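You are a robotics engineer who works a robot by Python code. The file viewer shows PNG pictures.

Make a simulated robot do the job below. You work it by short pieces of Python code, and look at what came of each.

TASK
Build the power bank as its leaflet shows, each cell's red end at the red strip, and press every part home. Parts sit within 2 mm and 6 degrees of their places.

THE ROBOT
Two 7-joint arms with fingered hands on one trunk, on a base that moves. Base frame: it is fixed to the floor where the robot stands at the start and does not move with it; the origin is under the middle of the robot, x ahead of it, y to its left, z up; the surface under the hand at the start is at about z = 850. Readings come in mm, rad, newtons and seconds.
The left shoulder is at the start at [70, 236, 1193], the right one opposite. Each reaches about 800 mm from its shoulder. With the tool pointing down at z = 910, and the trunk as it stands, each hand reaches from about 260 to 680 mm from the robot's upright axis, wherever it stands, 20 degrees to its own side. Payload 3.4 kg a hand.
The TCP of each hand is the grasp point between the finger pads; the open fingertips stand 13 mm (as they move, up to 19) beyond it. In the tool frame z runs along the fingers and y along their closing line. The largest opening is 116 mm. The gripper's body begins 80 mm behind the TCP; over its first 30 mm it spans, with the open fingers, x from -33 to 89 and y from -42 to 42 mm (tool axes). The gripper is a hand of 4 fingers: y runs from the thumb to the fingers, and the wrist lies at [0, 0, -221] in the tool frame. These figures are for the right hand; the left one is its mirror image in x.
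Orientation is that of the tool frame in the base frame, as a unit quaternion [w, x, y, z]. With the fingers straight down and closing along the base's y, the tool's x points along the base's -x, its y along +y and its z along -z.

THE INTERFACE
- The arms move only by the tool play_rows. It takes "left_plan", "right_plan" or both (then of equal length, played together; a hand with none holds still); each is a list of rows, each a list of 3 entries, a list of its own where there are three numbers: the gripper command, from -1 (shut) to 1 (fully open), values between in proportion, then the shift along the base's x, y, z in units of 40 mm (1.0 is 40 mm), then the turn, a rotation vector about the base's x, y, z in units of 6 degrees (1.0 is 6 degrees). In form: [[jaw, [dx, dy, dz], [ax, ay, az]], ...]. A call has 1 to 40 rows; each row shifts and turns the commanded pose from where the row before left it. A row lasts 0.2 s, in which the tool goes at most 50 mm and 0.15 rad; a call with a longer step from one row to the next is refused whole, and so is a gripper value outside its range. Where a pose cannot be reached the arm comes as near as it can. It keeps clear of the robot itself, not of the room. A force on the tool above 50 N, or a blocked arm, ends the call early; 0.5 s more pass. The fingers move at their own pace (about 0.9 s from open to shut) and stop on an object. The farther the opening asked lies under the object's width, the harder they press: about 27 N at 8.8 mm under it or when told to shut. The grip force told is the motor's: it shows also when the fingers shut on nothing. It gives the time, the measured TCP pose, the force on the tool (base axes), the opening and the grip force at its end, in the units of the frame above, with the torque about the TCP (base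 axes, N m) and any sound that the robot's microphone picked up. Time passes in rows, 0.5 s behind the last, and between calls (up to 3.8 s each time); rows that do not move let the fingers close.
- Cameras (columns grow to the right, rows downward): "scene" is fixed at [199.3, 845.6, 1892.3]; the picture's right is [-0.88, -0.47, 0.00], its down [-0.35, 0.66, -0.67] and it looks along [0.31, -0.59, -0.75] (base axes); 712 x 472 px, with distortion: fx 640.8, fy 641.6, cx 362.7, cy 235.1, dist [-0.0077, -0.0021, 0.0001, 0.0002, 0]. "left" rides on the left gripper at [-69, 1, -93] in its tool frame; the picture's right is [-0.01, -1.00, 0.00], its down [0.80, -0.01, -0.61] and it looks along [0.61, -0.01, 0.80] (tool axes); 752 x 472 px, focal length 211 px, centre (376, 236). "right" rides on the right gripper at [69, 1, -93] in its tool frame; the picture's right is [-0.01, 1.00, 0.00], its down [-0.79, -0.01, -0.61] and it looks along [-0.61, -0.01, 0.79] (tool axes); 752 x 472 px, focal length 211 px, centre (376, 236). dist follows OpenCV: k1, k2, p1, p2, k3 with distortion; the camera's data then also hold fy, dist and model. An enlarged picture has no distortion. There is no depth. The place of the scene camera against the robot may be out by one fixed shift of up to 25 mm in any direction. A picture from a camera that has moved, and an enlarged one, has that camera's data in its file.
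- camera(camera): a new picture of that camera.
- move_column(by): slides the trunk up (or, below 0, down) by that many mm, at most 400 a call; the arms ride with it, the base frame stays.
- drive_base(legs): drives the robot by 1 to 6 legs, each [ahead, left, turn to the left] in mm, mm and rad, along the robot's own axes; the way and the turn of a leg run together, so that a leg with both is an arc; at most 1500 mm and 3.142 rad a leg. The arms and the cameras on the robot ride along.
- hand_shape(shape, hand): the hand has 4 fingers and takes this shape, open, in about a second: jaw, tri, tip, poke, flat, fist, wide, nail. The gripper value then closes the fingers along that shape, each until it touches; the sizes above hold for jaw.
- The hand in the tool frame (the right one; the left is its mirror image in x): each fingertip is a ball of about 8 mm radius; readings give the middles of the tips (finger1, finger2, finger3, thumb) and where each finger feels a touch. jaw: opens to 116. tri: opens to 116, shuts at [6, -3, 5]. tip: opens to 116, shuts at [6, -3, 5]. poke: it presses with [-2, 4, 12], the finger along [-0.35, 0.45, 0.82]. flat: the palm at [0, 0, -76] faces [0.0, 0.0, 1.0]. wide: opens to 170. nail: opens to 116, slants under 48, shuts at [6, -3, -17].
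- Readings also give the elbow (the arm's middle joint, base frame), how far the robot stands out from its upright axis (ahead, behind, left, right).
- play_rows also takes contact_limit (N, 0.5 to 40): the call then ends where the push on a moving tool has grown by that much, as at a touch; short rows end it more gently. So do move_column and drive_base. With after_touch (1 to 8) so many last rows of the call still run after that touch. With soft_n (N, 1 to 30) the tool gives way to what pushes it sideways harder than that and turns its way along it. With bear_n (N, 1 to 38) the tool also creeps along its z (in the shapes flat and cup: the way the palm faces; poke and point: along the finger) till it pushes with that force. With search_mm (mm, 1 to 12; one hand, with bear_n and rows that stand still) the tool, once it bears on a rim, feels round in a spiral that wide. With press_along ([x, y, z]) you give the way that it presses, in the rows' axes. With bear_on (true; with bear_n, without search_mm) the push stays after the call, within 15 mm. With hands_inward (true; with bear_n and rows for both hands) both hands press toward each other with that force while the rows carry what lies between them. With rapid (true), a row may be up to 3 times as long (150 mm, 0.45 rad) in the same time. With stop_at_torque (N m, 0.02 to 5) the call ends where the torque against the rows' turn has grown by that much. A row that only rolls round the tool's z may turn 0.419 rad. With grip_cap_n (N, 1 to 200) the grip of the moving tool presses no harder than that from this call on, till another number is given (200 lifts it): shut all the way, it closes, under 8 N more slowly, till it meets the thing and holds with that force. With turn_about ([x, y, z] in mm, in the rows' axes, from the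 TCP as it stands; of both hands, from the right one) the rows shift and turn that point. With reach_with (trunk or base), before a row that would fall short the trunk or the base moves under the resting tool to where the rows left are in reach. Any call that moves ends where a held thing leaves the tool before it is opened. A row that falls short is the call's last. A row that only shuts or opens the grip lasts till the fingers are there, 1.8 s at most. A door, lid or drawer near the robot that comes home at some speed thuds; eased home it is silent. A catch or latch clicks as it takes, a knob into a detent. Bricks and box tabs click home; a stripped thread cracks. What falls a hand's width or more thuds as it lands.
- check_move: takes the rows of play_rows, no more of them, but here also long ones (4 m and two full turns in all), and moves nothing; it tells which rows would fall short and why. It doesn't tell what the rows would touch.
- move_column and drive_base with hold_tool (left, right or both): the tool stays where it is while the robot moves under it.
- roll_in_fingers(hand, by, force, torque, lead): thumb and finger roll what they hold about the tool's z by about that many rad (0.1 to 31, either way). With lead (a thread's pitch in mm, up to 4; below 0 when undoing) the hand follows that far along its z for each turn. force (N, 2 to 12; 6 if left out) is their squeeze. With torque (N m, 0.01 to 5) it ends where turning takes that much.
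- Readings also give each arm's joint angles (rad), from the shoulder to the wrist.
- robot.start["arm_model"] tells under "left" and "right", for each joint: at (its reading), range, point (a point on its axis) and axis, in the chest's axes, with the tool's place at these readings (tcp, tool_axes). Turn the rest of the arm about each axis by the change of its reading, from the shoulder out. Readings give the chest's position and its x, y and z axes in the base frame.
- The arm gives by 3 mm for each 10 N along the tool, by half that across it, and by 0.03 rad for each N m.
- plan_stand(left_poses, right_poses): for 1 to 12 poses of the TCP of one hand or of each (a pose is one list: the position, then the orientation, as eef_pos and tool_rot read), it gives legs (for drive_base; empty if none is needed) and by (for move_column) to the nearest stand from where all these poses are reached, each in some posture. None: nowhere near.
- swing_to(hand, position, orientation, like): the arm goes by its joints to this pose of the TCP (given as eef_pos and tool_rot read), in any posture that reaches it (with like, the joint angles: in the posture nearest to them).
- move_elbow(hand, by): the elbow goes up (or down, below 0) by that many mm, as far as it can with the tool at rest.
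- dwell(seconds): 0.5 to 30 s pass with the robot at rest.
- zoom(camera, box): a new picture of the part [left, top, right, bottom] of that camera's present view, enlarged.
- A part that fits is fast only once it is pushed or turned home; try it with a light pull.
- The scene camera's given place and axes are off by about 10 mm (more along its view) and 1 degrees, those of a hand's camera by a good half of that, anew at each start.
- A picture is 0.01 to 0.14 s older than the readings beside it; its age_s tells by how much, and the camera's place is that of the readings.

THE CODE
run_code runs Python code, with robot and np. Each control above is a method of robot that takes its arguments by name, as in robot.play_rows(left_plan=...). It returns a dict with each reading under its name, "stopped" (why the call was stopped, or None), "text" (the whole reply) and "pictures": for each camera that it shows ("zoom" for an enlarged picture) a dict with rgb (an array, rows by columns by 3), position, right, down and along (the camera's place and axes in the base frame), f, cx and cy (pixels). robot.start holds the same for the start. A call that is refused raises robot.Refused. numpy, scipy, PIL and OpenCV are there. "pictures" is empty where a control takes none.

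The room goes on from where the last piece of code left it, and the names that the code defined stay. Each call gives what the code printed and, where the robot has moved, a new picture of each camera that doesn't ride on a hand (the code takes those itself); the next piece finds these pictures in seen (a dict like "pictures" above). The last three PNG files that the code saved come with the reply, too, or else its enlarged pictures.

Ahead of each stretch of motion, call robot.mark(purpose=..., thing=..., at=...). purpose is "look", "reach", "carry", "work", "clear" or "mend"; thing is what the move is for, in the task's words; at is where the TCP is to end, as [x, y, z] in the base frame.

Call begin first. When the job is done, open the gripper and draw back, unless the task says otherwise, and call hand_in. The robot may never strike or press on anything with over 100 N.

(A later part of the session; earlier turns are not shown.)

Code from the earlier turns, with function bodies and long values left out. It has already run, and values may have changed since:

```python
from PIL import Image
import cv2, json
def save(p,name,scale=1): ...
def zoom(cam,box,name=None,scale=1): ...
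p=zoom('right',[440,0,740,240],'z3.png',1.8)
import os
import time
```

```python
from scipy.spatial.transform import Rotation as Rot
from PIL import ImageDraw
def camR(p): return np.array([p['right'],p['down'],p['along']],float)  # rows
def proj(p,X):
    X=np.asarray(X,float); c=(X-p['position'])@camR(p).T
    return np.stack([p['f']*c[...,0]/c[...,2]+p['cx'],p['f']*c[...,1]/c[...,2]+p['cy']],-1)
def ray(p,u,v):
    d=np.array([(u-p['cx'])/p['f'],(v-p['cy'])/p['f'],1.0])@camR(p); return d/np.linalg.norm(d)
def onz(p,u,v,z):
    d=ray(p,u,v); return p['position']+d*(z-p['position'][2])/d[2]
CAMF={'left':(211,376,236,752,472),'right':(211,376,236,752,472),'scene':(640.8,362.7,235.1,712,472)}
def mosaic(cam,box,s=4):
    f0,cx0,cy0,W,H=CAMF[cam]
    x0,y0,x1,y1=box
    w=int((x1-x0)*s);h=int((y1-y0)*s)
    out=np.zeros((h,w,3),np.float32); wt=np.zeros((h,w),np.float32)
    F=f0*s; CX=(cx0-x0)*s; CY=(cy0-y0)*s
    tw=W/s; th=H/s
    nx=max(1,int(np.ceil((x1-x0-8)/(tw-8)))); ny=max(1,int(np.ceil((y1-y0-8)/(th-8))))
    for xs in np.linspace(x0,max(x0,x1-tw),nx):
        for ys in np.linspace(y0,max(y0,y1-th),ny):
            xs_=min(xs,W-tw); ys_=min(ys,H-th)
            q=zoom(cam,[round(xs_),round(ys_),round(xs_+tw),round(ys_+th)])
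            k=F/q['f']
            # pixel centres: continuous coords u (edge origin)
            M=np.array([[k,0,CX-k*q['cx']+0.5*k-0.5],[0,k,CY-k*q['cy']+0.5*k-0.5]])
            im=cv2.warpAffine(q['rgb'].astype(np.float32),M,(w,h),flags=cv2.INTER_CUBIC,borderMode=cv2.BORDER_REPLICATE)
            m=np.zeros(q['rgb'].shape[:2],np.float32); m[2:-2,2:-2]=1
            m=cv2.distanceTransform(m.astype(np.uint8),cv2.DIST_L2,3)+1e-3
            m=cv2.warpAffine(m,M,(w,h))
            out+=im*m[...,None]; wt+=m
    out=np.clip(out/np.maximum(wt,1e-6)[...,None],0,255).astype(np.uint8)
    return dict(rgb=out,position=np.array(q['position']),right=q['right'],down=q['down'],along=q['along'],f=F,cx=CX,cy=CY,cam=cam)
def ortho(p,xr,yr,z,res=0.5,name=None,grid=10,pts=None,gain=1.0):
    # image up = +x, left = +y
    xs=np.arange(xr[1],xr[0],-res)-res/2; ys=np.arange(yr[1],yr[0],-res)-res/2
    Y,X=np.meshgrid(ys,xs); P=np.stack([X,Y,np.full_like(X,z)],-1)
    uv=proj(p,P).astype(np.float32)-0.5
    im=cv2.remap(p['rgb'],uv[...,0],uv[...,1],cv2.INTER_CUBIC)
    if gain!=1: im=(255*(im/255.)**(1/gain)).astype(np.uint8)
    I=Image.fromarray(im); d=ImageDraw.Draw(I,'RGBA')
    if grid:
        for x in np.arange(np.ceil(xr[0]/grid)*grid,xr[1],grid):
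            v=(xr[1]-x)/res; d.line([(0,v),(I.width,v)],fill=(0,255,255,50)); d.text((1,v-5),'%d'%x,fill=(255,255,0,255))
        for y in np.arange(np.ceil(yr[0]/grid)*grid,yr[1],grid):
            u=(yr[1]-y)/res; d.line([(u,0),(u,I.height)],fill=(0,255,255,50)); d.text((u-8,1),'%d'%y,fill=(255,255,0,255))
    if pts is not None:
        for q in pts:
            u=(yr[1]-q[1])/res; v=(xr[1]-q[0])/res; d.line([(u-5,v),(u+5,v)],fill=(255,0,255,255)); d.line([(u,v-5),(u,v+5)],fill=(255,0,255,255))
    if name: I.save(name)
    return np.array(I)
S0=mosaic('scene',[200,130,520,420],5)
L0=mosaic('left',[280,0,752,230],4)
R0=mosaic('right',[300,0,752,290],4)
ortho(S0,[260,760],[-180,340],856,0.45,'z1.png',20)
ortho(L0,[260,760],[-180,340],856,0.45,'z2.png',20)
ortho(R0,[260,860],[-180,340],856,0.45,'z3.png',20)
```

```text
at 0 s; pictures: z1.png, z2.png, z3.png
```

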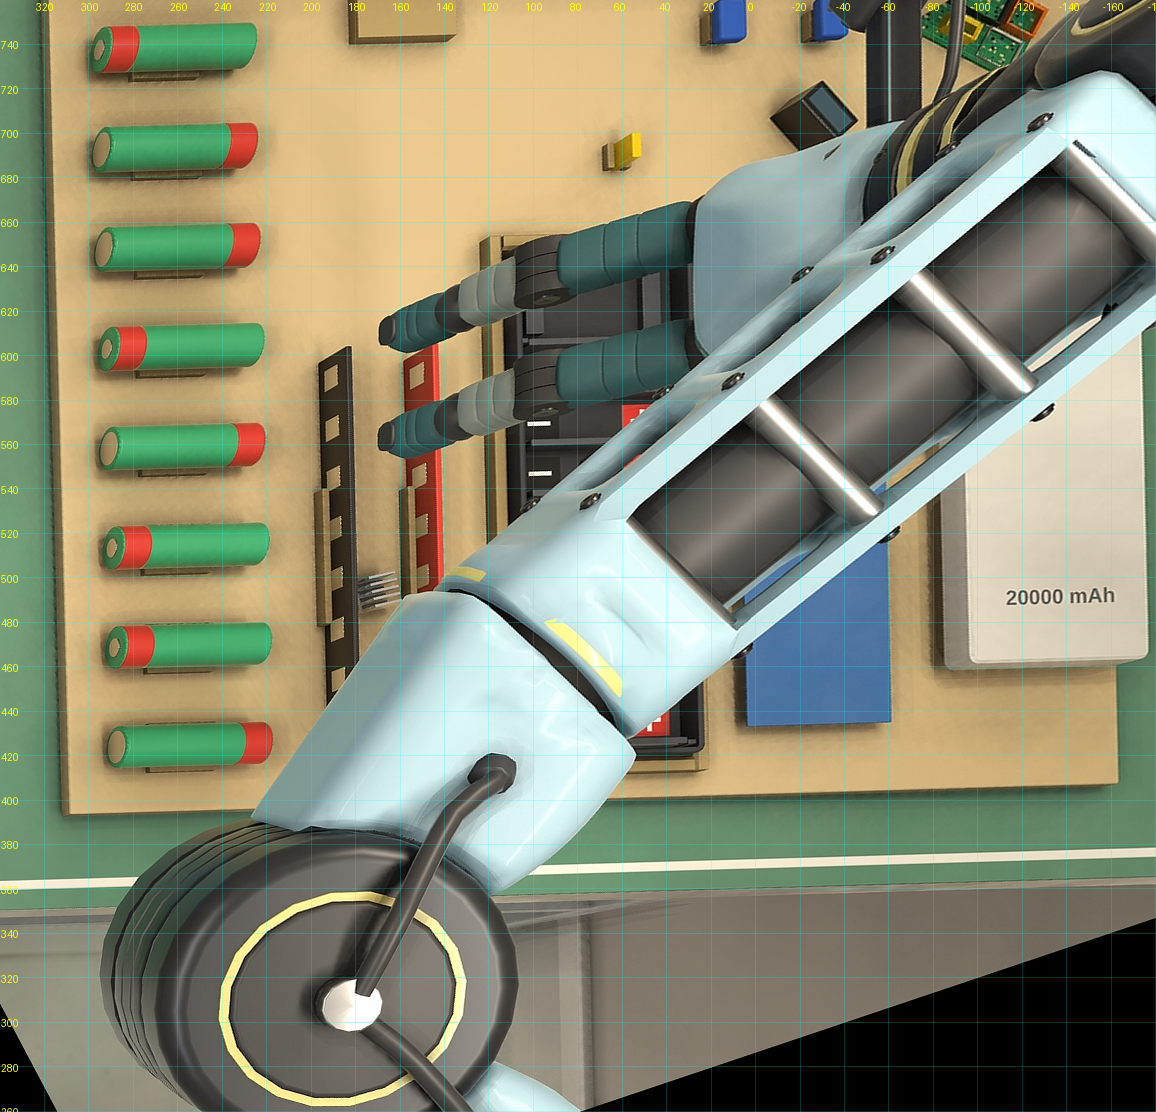

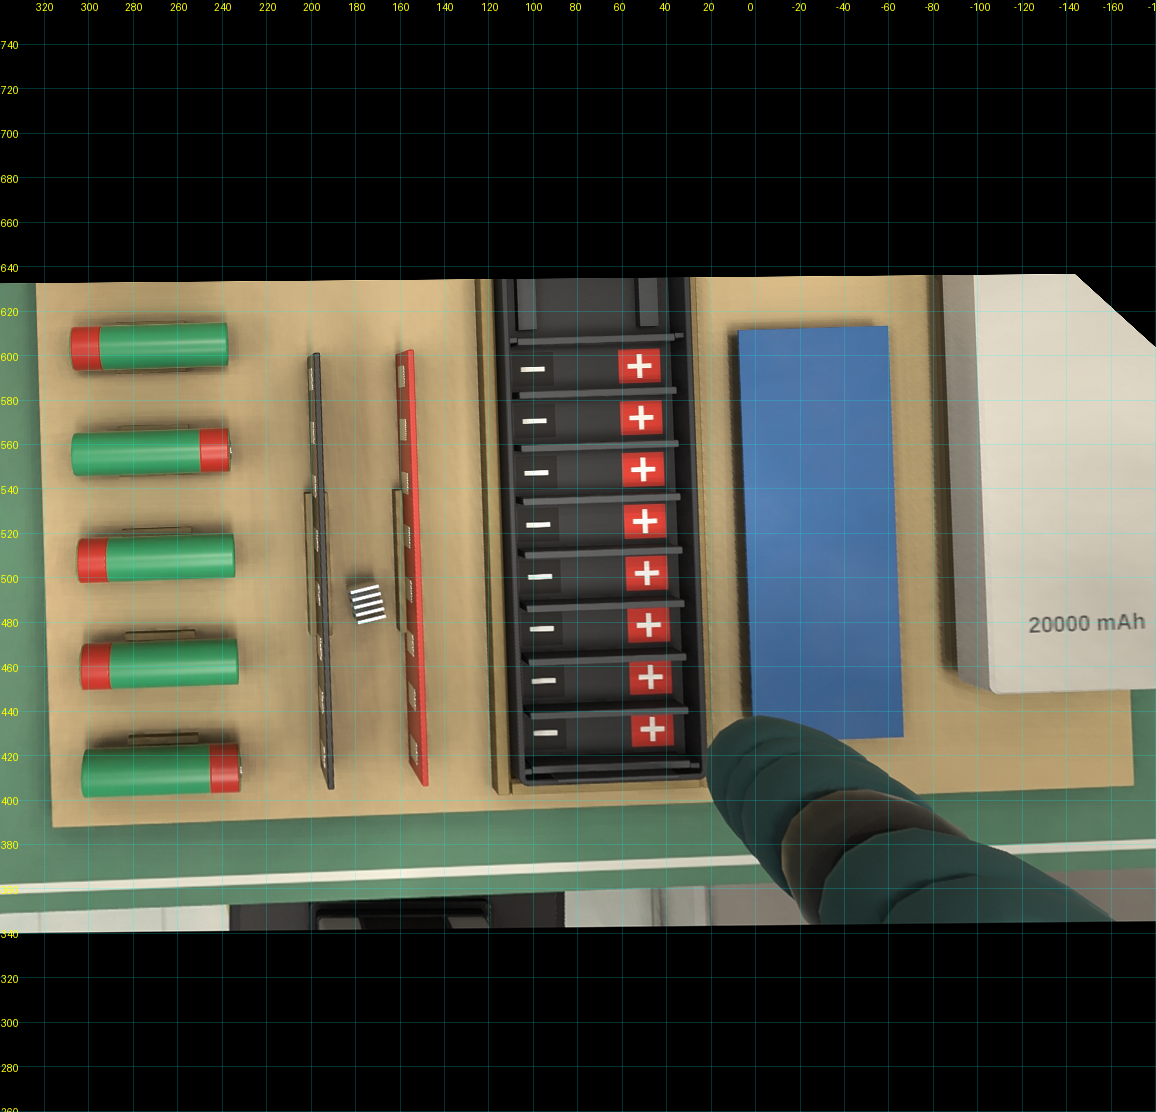

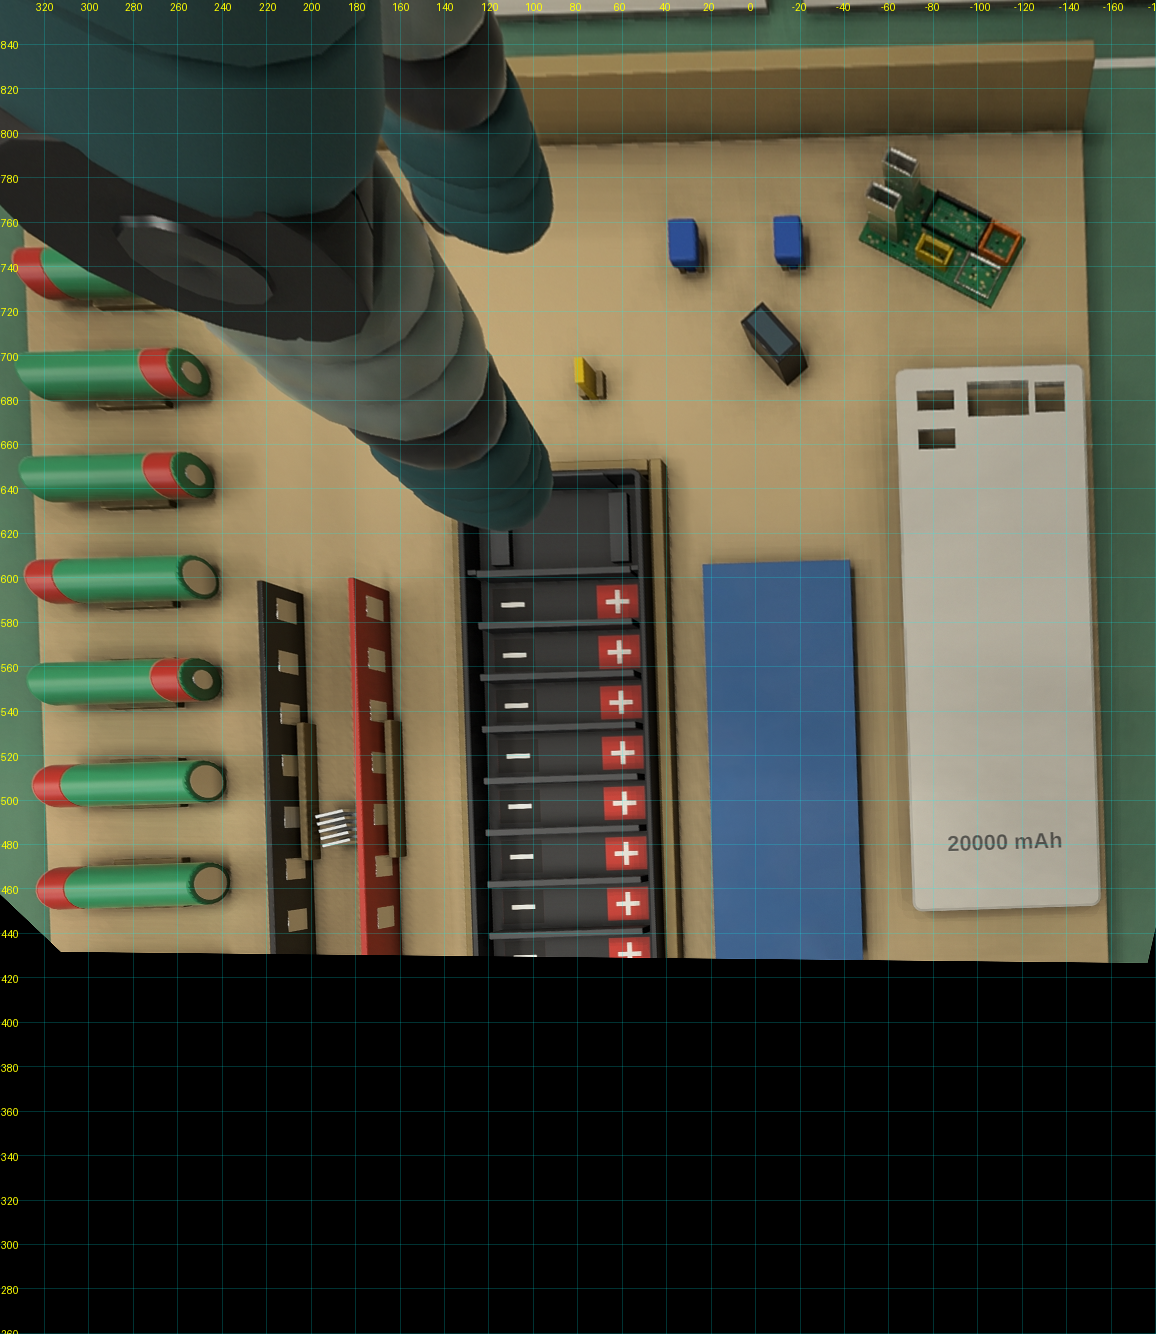

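```python
def gam(p,g=1.8):
    a=p['rgb'] if isinstance(p,dict) else p
    return (255*(a/255.)**(1/g)).astype(np.uint8)
p=zoom('left',[470,0,595,78]); save(gam(p),'z1.png',1.8)
p=zoom('left',[420,135,545,213]); save(gam(p),'z2.png',1.8)
p=zoom('right',[440,120,565,198]); save(gam(p),'z3.png',1.8)
```

```text
at 0 s; pictures: z1.png, z2.png, z3.png
```

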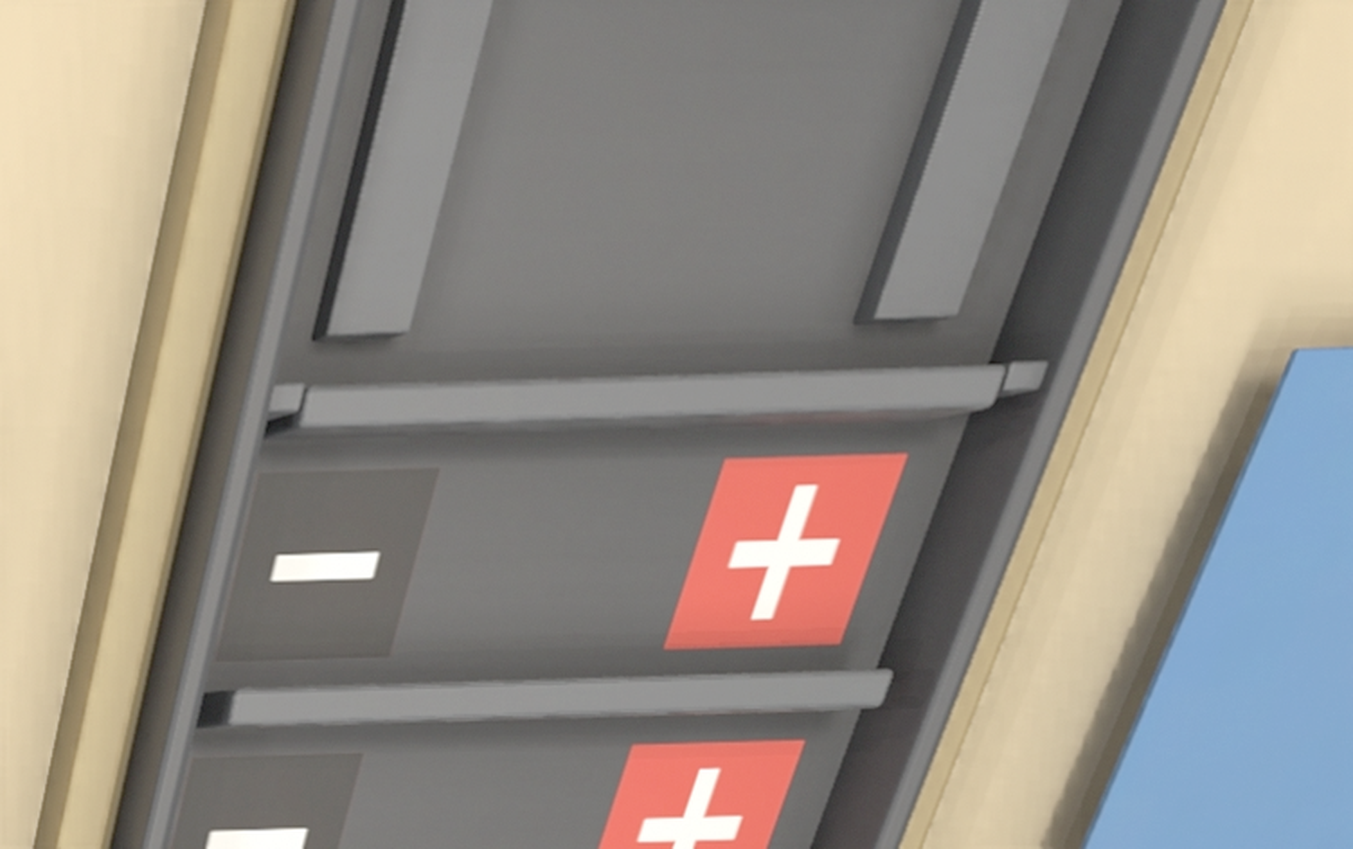

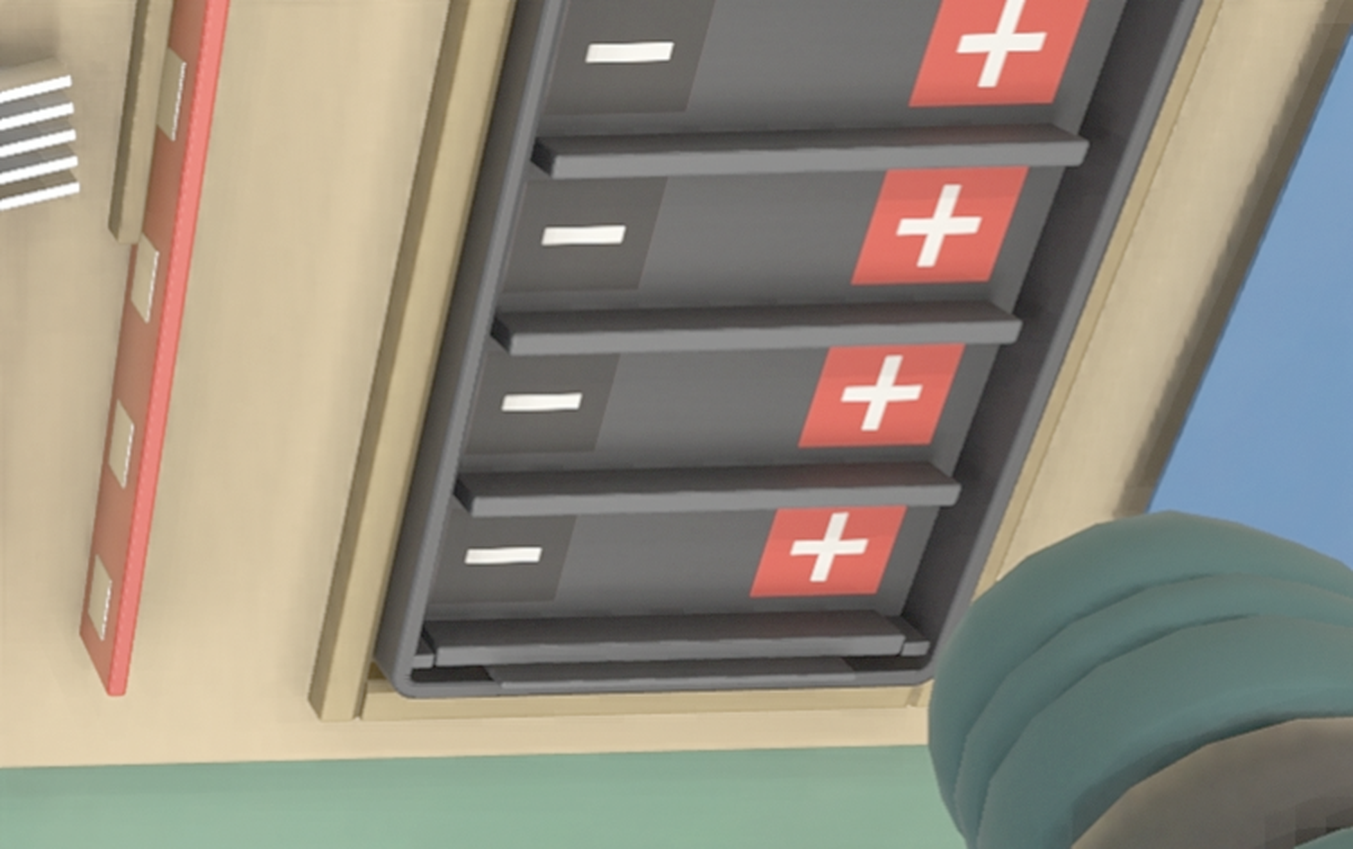

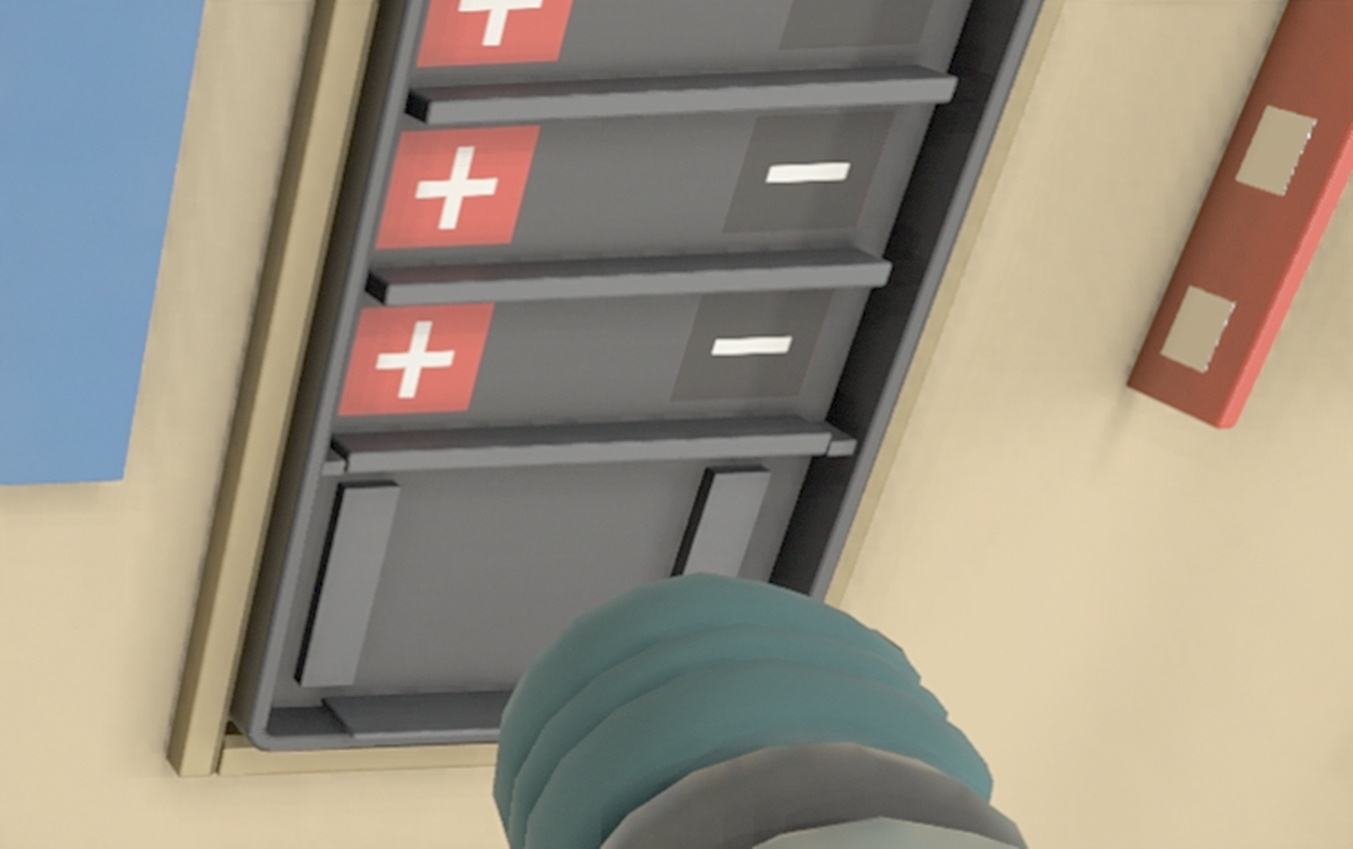

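```python
p=zoom('scene',[325,240,425,320]); save(gam(p,1.5),'z1.png',1.8)
p=zoom('scene',[400,185,500,290]); save(gam(p,1.5),'z2.png',1.8)
p=zoom('scene',[320,300,420,380]); save(gam(p,1.2),'z3.png',1.8)
```

```text
at 0 s; pictures: z1.png, z2.png, z3.png
```

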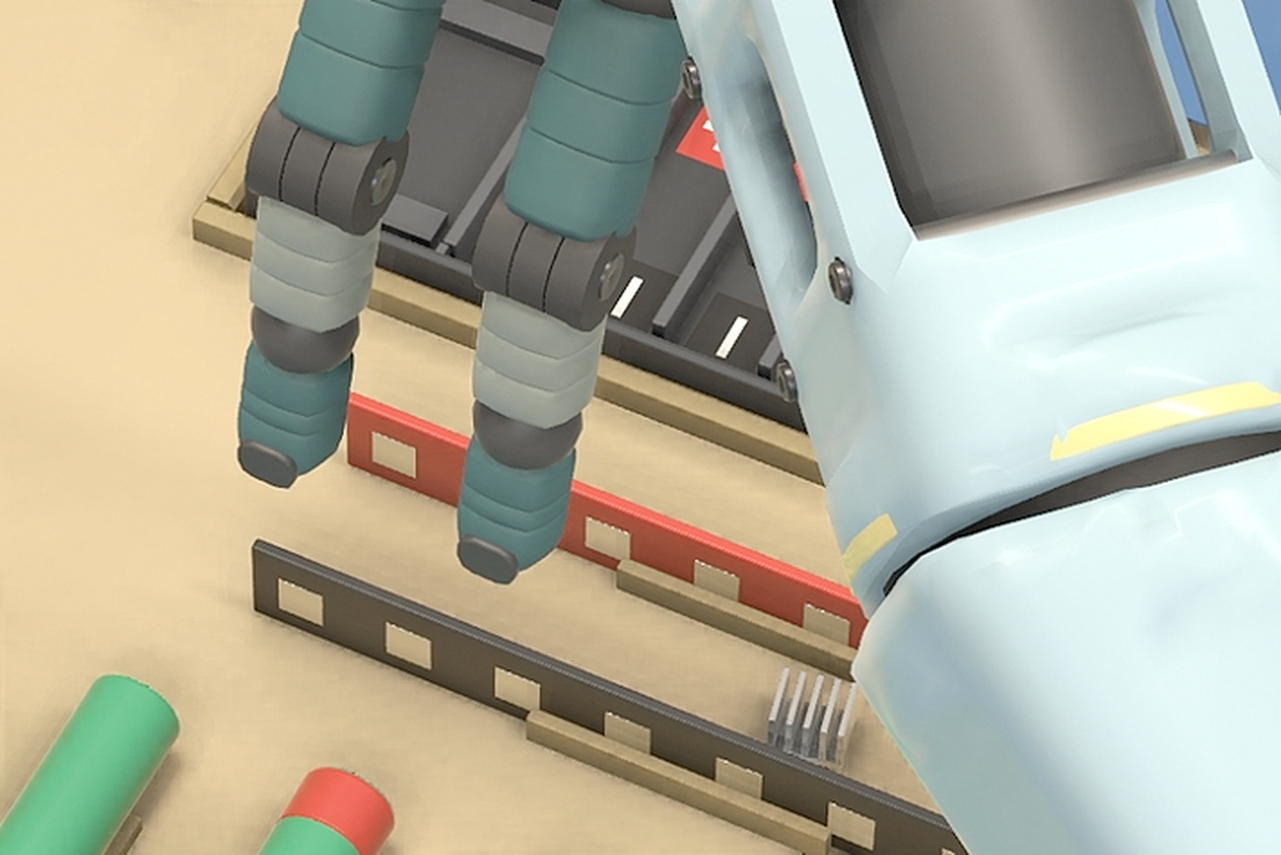

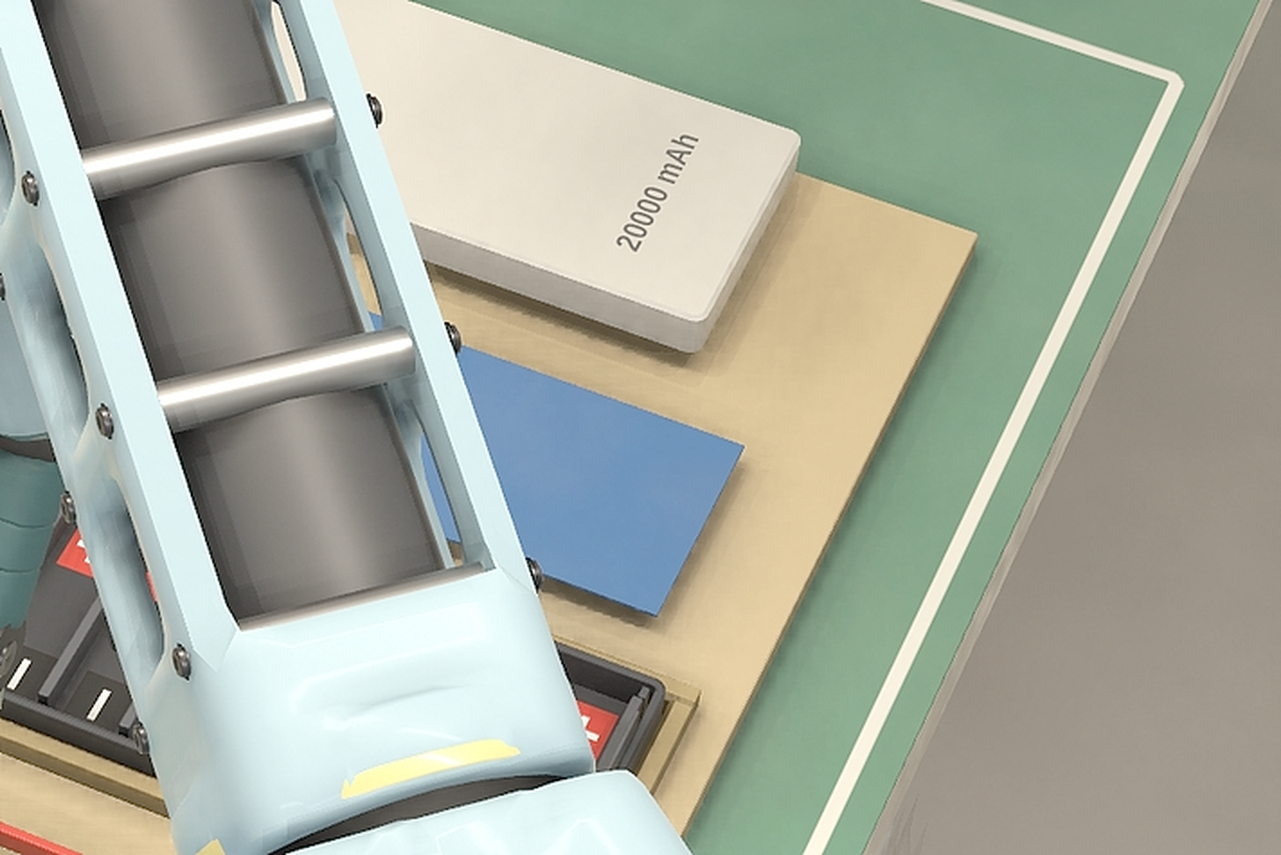

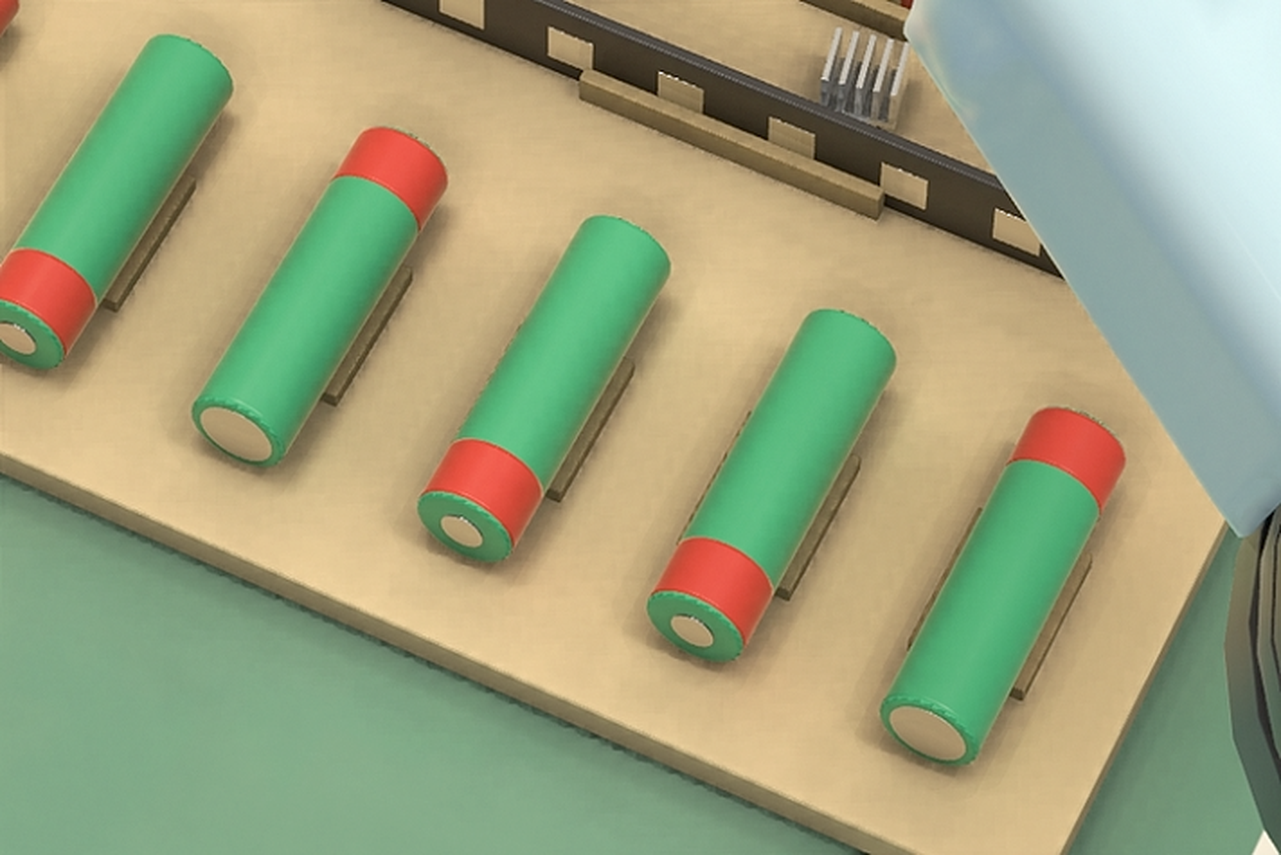

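```python
from scipy import ndimage as ndi
from scipy.optimize import least_squares
def orthoraw(p,xr,yr,z,res):
    return ortho(p,xr,yr,z,res,None,0)
def blob(p,c,z,hw=9,res=0.1,ch=1):
    # centroid of the white mark near c (x,y) on plane z; returns pixel in p
    for it in range(2):
        im=orthoraw(p,[c[0]-hw,c[0]+hw],[c[1]-hw,c[1]+hw],z,res).astype(float)
        g=im.min(2); lo=np.percentile(g,40); hi=np.percentile(g,98.5)
        if hi-lo<50: return None
        m=g>(lo+hi)/2; lab,n=ndi.label(m)
        if n==0: return None
        sizes=ndi.sum(m,lab,range(1,n+1)); k=np.argmax(sizes)+1
        mm=ndi.binary_dilation(lab==k,iterations=3)
        w=np.clip((g-lo)/(hi-lo),0.2,0.8)-0.2; w=w*mm
        cy,cx=ndi.center_of_mass(w)
        c=(c[0]+hw-(cy+.5)*res,c[1]+hw-(cx+.5)*res)
    return proj(p,[c[0],c[1],z]),c,sizes[k-1]*res*res
OBS=[]; IM={'L0':L0,'R0':R0,'S0':S0}
for i in range(8):
    for nm,im,c in [('p','L0',(432+23.35*i,46.5+0.85*i)),('m','L0',(430.5+23.35*i,95+0.8*i)),('p','R0',(431+22.6*i,57+0.7*i)),('m','R0',(429.5+22.6*i,104+0.75*i))]:
        if im=='R0' and i==0: continue
        b=blob(IM[im],c,856)
        print(nm,i,im,np.round(b[1],2),round(b[2],1)); OBS.append((im,nm+str(i),*b[0]))
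for i,c in [(5,(547,97)),(6,(569.5,97.5))]:
    b=blob(S0,c,856,7); print(b); OBS.append(('S0','m%d'%i,*b[0]))
```

```text
p 0 L0 [431.94  46.35] 44.1
m 0 L0 [430.16  94.31] 24.5
p 1 L0 [455.36  47.21] 42.7
m 1 L0 [453.61  95.2 ] 23.2
p 1 R0 [453.36  57.4 ] 39.4
m 1 R0 [451.82 104.36] 21.4
p 2 L0 [478.73  48.1 ] 42.4
m 2 L0 [477.03  95.94] 24.0
p 2 R0 [475.99  58.2 ] 39.7
m 2 R0 [474.46 105.14] 21.6
p 3 L0 [502.07  48.85] 42.8
m 3 L0 [500.42  96.87] 23.4
p 3 R0 [498.61  58.98] 39.7
m 3 R0 [497.1  105.96] 21.8
p 4 L0 [525.44  49.75] 42.8
m 4 L0 [523.8   97.78] 23.3
p 4 R0 [521.25  59.75] 39.7
m 4 R0 [519.75 106.75] 21.8
p 5 L0 [548.77  50.56] 42.9
m 5 L0 [547.17  98.44] 23.1
p 5 R0 [543.99  60.53] 39.4
m 5 R0 [542.44 107.52] 22.0
p 6 L0 [572.07  51.38] 42.0
m 6 L0 [570.49  99.38] 22.6
p 6 R0 [566.67  61.31] 39.7
m 6 R0 [565.13 108.31] 21.9
p 7 L0 [595.32  52.24] 41.7
m 7 L0 [593.81 100.18] 22.4
p 7 R0 [589.34  62.14] 39.9
m 7 R0 [587.83 109.12] 22.5
(array([917.64541997, 707.78832813]), (np.float64(546.8929890317526), np.float64(96.80389344854277)), np.float64(19.430000000000003))
(array([868.55271186, 688.98981881]), (np.float64(569.3488901067531), np.float64(97.43463623922956)), np.float64(19.340000000000003))
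at 0 s; pictures: none, as the robot has not moved
```

```python
R_DOWN=Rot.from_quat([0,1,0,0])
def Rtool(yaw,tilt=None):
    R=Rot.from_euler('z',yaw,degrees=True)*R_DOWN
    return R
def q_wxyz(R):
    q=R.as_quat(); return [float(q[3]),float(q[0]),float(q[1]),float(q[2])]
def R_wxyz(q): return Rot.from_quat([q[1],q[2],q[3],q[0]])
def pose(x,y,z,yaw): return [x,y,z]+q_wxyz(Rtool(yaw))
Lp=[pose(415,270,870,88),pose(415,270,870,-92),pose(737,280,870,88),pose(737,280,870,-92),pose(430,72,880,88),pose(430,72,880,-92),pose(592,78,880,88),pose(592,78,880,-92),pose(770,235,870,88),pose(535,160,870,-2),pose(535,40,880,-2),pose(737,280,930,88)]
Rp=[pose(755,-85,870,-25),pose(622,80,880,0),pose(748,27,870,0),pose(518,-22,870,0),pose(570,-112,870,0),pose(527,77,880,0),pose(705,-14,870,45),pose(622,80,880,90),pose(748,27,930,0)]
for a,b in [(Lp,Rp),(Lp,None),(None,Rp)]:
    kw={}
    if a: kw['left_poses']=a
    if b: kw['right_poses']=b
    try: print(robot.plan_stand(**kw)['text'])
    except Exception as e: print('ERR',e)
```

```text
legs: None
by: None
legs: [[150.0, 0.0, 0.0], [0.0, 0.0, -0.524]]
by: 100.0
legs: [[150.0, 0.0, 0.0], [0.0, 0.0, 0.524]]
by: 0.0
at 0 s; pictures: scene
```

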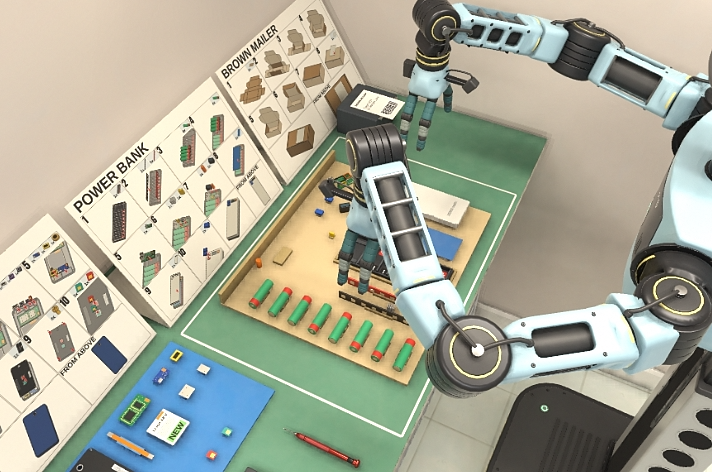

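```python
p=zoom('scene',[380,250,712,472]); save(gam(p,1.5),'z1.png',1.8); ZS=p
p=zoom('left',[300,200,560,420]); save(gam(p,1.5),'z2.png',1.8); ZL=p
ortho(seen['scene'],[-300,600],[-700,600],0,1.2,'z3.png',100,gain=1.5)
```

```text
at 0 s; pictures: z1.png, z2.png, z3.png
```

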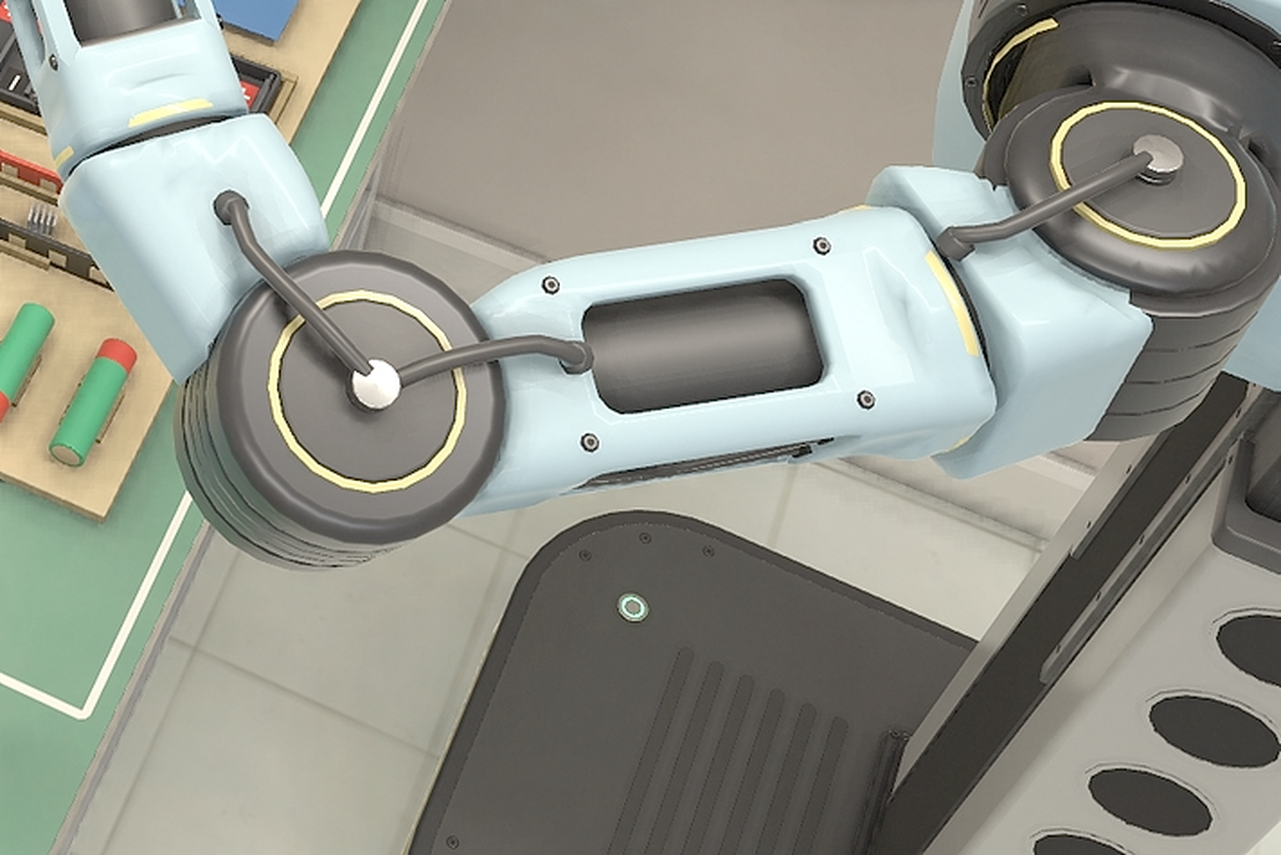

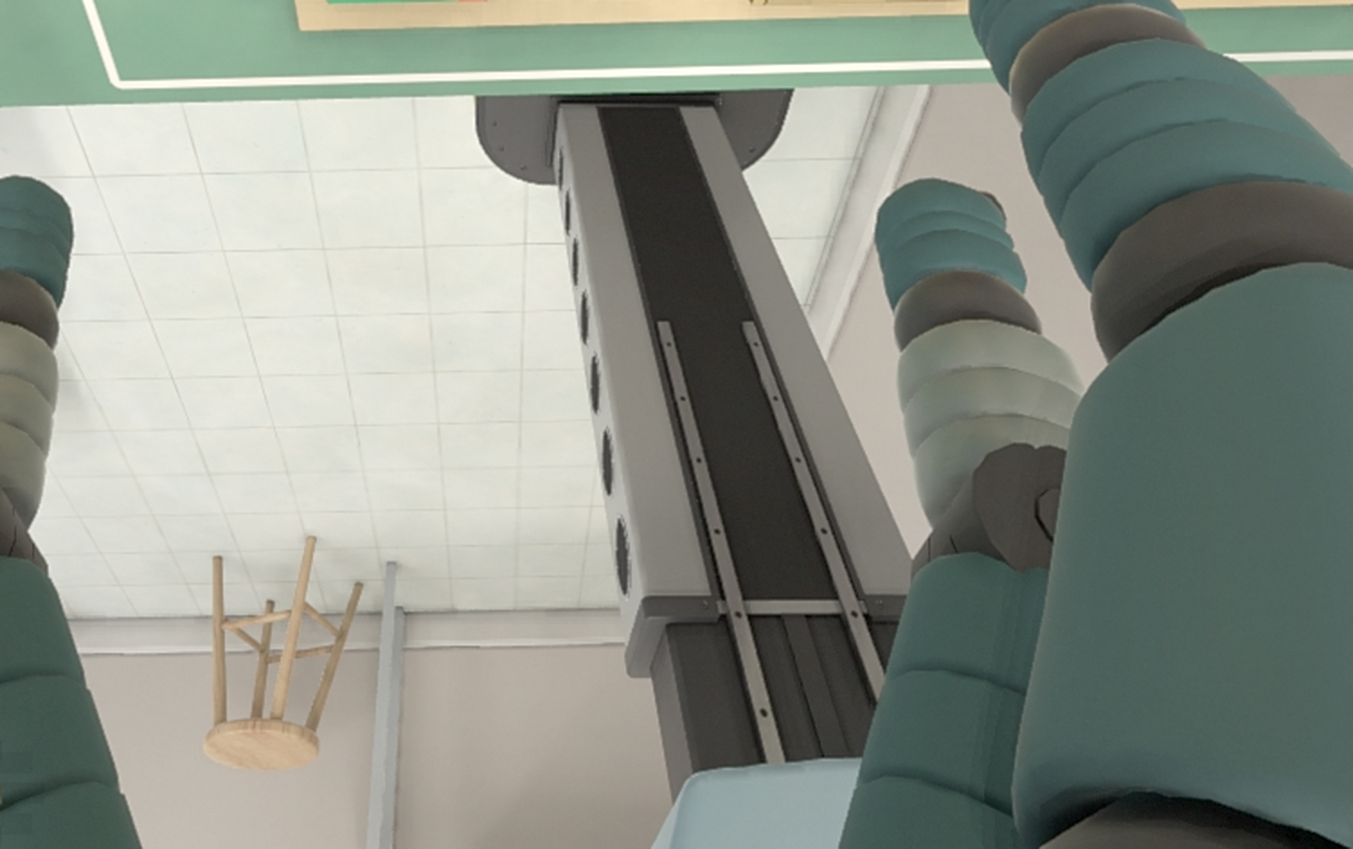

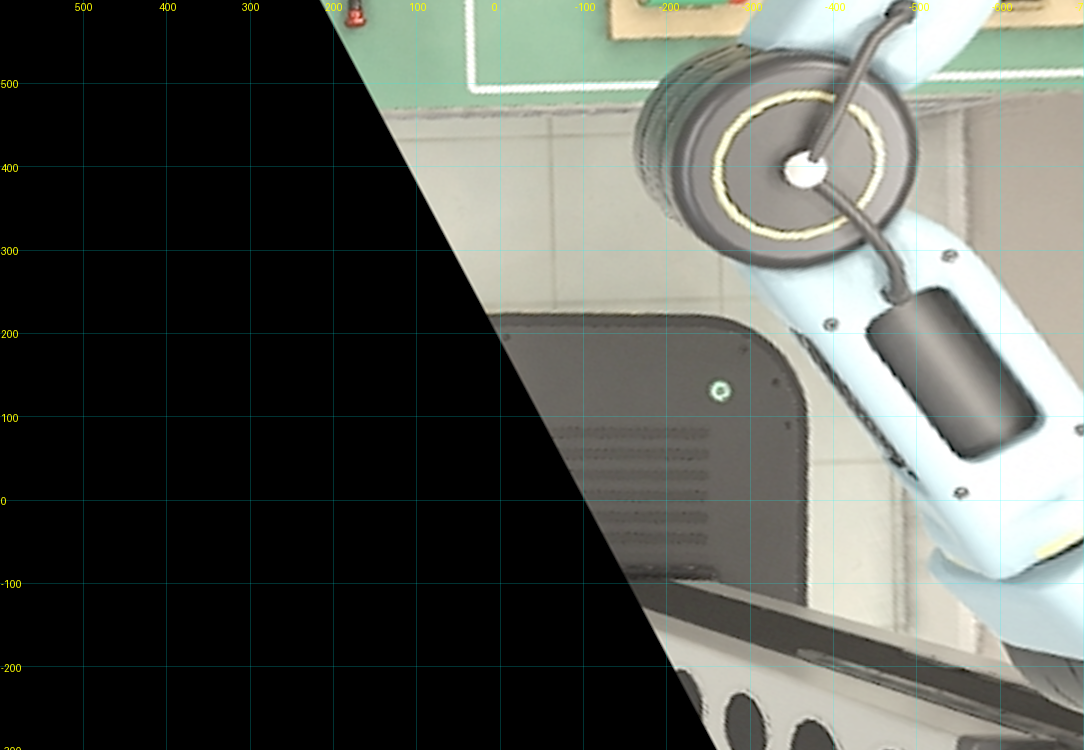

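```python
r=robot.plan_stand(left_poses=[Lp[0]]); print({k:v for k,v in r.items() if k!='pictures'})
def okp(hand,P,dx,dz=0):
    Q=list(P); Q[0]-=dx; Q[2]-=dz
    r=robot.plan_stand(**{hand+'_poses':[Q]})
    return r['legs']==[] and r['by']==0
t=time.time()
for dz in (0,60):
  for dx in (100,130,160,190):
    print(dz,dx,''.join('#' if okp('left',P,dx,dz) else '.' for P in Lp),''.join('#' if okp('right',P,dx,dz) else '.' for P in Rp),time.time()-t)
```

```text
{'stopped': None, 'text': 'legs: []\nby: 0.0', 'legs': [], 'by': 0.0}
0 100 ##..####.##. ...##.... 6.336388349533081
0 130 ##..####.##. ...###... 12.059440851211548
0 160 ....####.##. ...###... 17.410678148269653
0 190 ....####.##. ...###... 22.63154172897339
60 100 ##..##...##. ...##.... 28.898202419281006
60 130 ##..####.##. ...##.... 34.87179756164551
60 160 ##..####.##. ...###... 40.34716582298279
60 190 ....####.##. ...###... 45.65037488937378
at 0 s; pictures: scene
```

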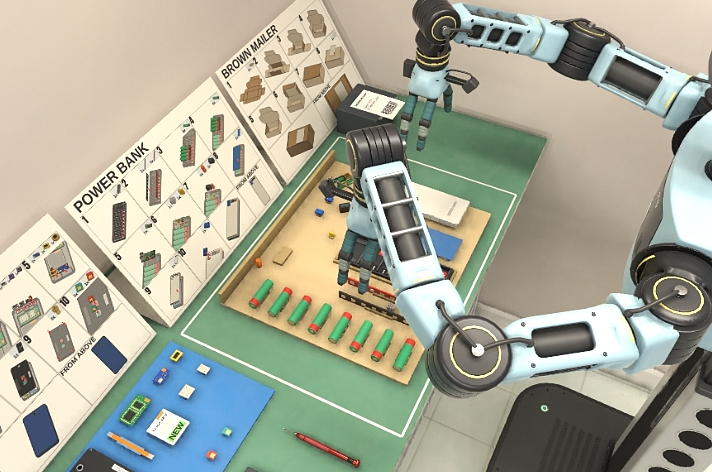

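```python
ST=dict(robot.start)
def chk(hand,P,st=None):
    st=st or ST
    p0=np.array(st[hand+'_eef_pos']); R0_=R_wxyz(st[hand+'_tool_rot'])
    rv=(R_wxyz(P[3:])*R0_.inv()).as_rotvec()
    row=[1.0,list((np.array(P[:3])-p0)/40),list(np.degrees(rv)/6)]
    return robot.check_move(**{hand+'_plan':[row]})
for x in (560,590,610,630):
    print(x,chk('left',pose(x,280,870,88))['text'])
for x in (260,240,220):
    print(x,chk('left',pose(x,270,870,88))['text'])
for x in (560,590,610):
    print(x,chk('right',pose(x,-85,870,0))['text'])
for x in (450,480,520,550):
    print(x,chk('right',pose(x,80,880,0))['text'])
```

```text
560 every row is in reach
left fingertips at the last pose, as now bent (base frame): [[494.0, 301.0, 866.0], [492.0, 263.0, 866.0], [624.0, 259.0, 866.0], [626.0, 296.0, 866.0]]
590 every row is in reach
left fingertips at the last pose, as now bent (base frame): [[524.0, 301.0, 866.0], [522.0, 263.0, 866.0], [654.0, 259.0, 866.0], [656.0, 296.0, 866.0]]
610 every row is in reach
left fingertips at the last pose, as now bent (base frame): [[544.0, 301.0, 866.0], [542.0, 263.0, 866.0], [674.0, 259.0, 866.0], [676.0, 296.0, 866.0]]
630 every row is in reach
left fingertips at the last pose, as now bent (base frame): [[564.0, 301.0, 866.0], [562.0, 263.0, 866.0], [694.0, 259.0, 866.0], [696.0, 296.0, 866.0]]
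260 left hand would fall short: row 1 (row 1: joint 4 at its end (1 is at the shoulder); short by 40.0 mm and 0.192 rad; the last pose is in reach with the trunk moved by 50.0 mm; with reach_with the robot looks for a place from which the rows are in reach)
left fingertips at the last pose, as now bent (base frame): [[194.0, 291.0, 866.0], [192.0, 253.0, 866.0], [324.0, 249.0, 866.0], [326.0, 286.0, 866.0]]
240 left hand would fall short: row 1 (row 1: joint 4 at its end (1 is at the shoulder); short by 72.0 mm and 0.314 rad; the last pose is in reach with the trunk moved by 100.0 mm; with reach_with the robot looks for a place from which the rows are in reach)
left fingertips at the last pose, as now bent (base frame): [[174.0, 291.0, 866.0], [172.0, 253.0, 866.0], [304.0, 249.0, 866.0], [306.0, 286.0, 866.0]]
220 left hand would fall short: row 1 (row 1: joint 4 at its end (1 is at the shoulder); short by 98.0 mm and 0.419 rad; the last pose is in reach with the trunk moved by 100.0 mm; with reach_with the robot looks for a place from which the rows are in reach)
left fingertips at the last pose, as now bent (base frame): [[154.0, 291.0, 866.0], [152.0, 253.0, 866.0], [284.0, 249.0, 866.0], [286.0, 286.0, 866.0]]
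560 every row is in reach
right fingertips at the last pose, as now bent (base frame): [[539.0, -20.0, 864.0], [577.0, -20.0, 864.0], [577.0, -152.0, 864.0], [539.0, -152.0, 864.0]]
590 every row is in reach
right fingertips at the last pose, as now bent (base frame): [[569.0, -20.0, 864.0], [607.0, -20.0, 864.0], [607.0, -152.0, 864.0], [569.0, -152.0, 864.0]]
610 every row is in reach
right fingertips at the last pose, as now bent (base frame): [[589.0, -20.0, 864.0], [627.0, -20.0, 864.0], [627.0, -152.0, 864.0], [589.0, -152.0, 864.0]]
450 every row is in reach
right fingertips at the last pose, as now bent (base frame): [[429.0, 145.0, 874.0], [467.0, 145.0, 874.0], [467.0, 13.0, 874.0], [429.0, 13.0, 874.0]]
480 every row is in reach
right fingertips at the last pose, as now bent (base frame): [[459.0, 145.0, 874.0], [497.0, 145.0, 874.0], [497.0, 13.0, 874.0], [459.0, 13.0, 874.0]]
520 every row is in reach
right fingertips at the last pose, as now bent (base frame): [[499.0, 145.0, 874.0], [537.0, 145.0, 874.0], [537.0, 13.0, 874.0], [499.0, 13.0, 874.0]]
550 every row is in reach
right fingertips at the last pose, as now bent (base frame): [[529.0, 145.0, 874.0], [567.0, 145.0, 874.0], [567.0, 13.0, 874.0], [529.0, 13.0, 874.0]]
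at 0 s; pictures: scene
```

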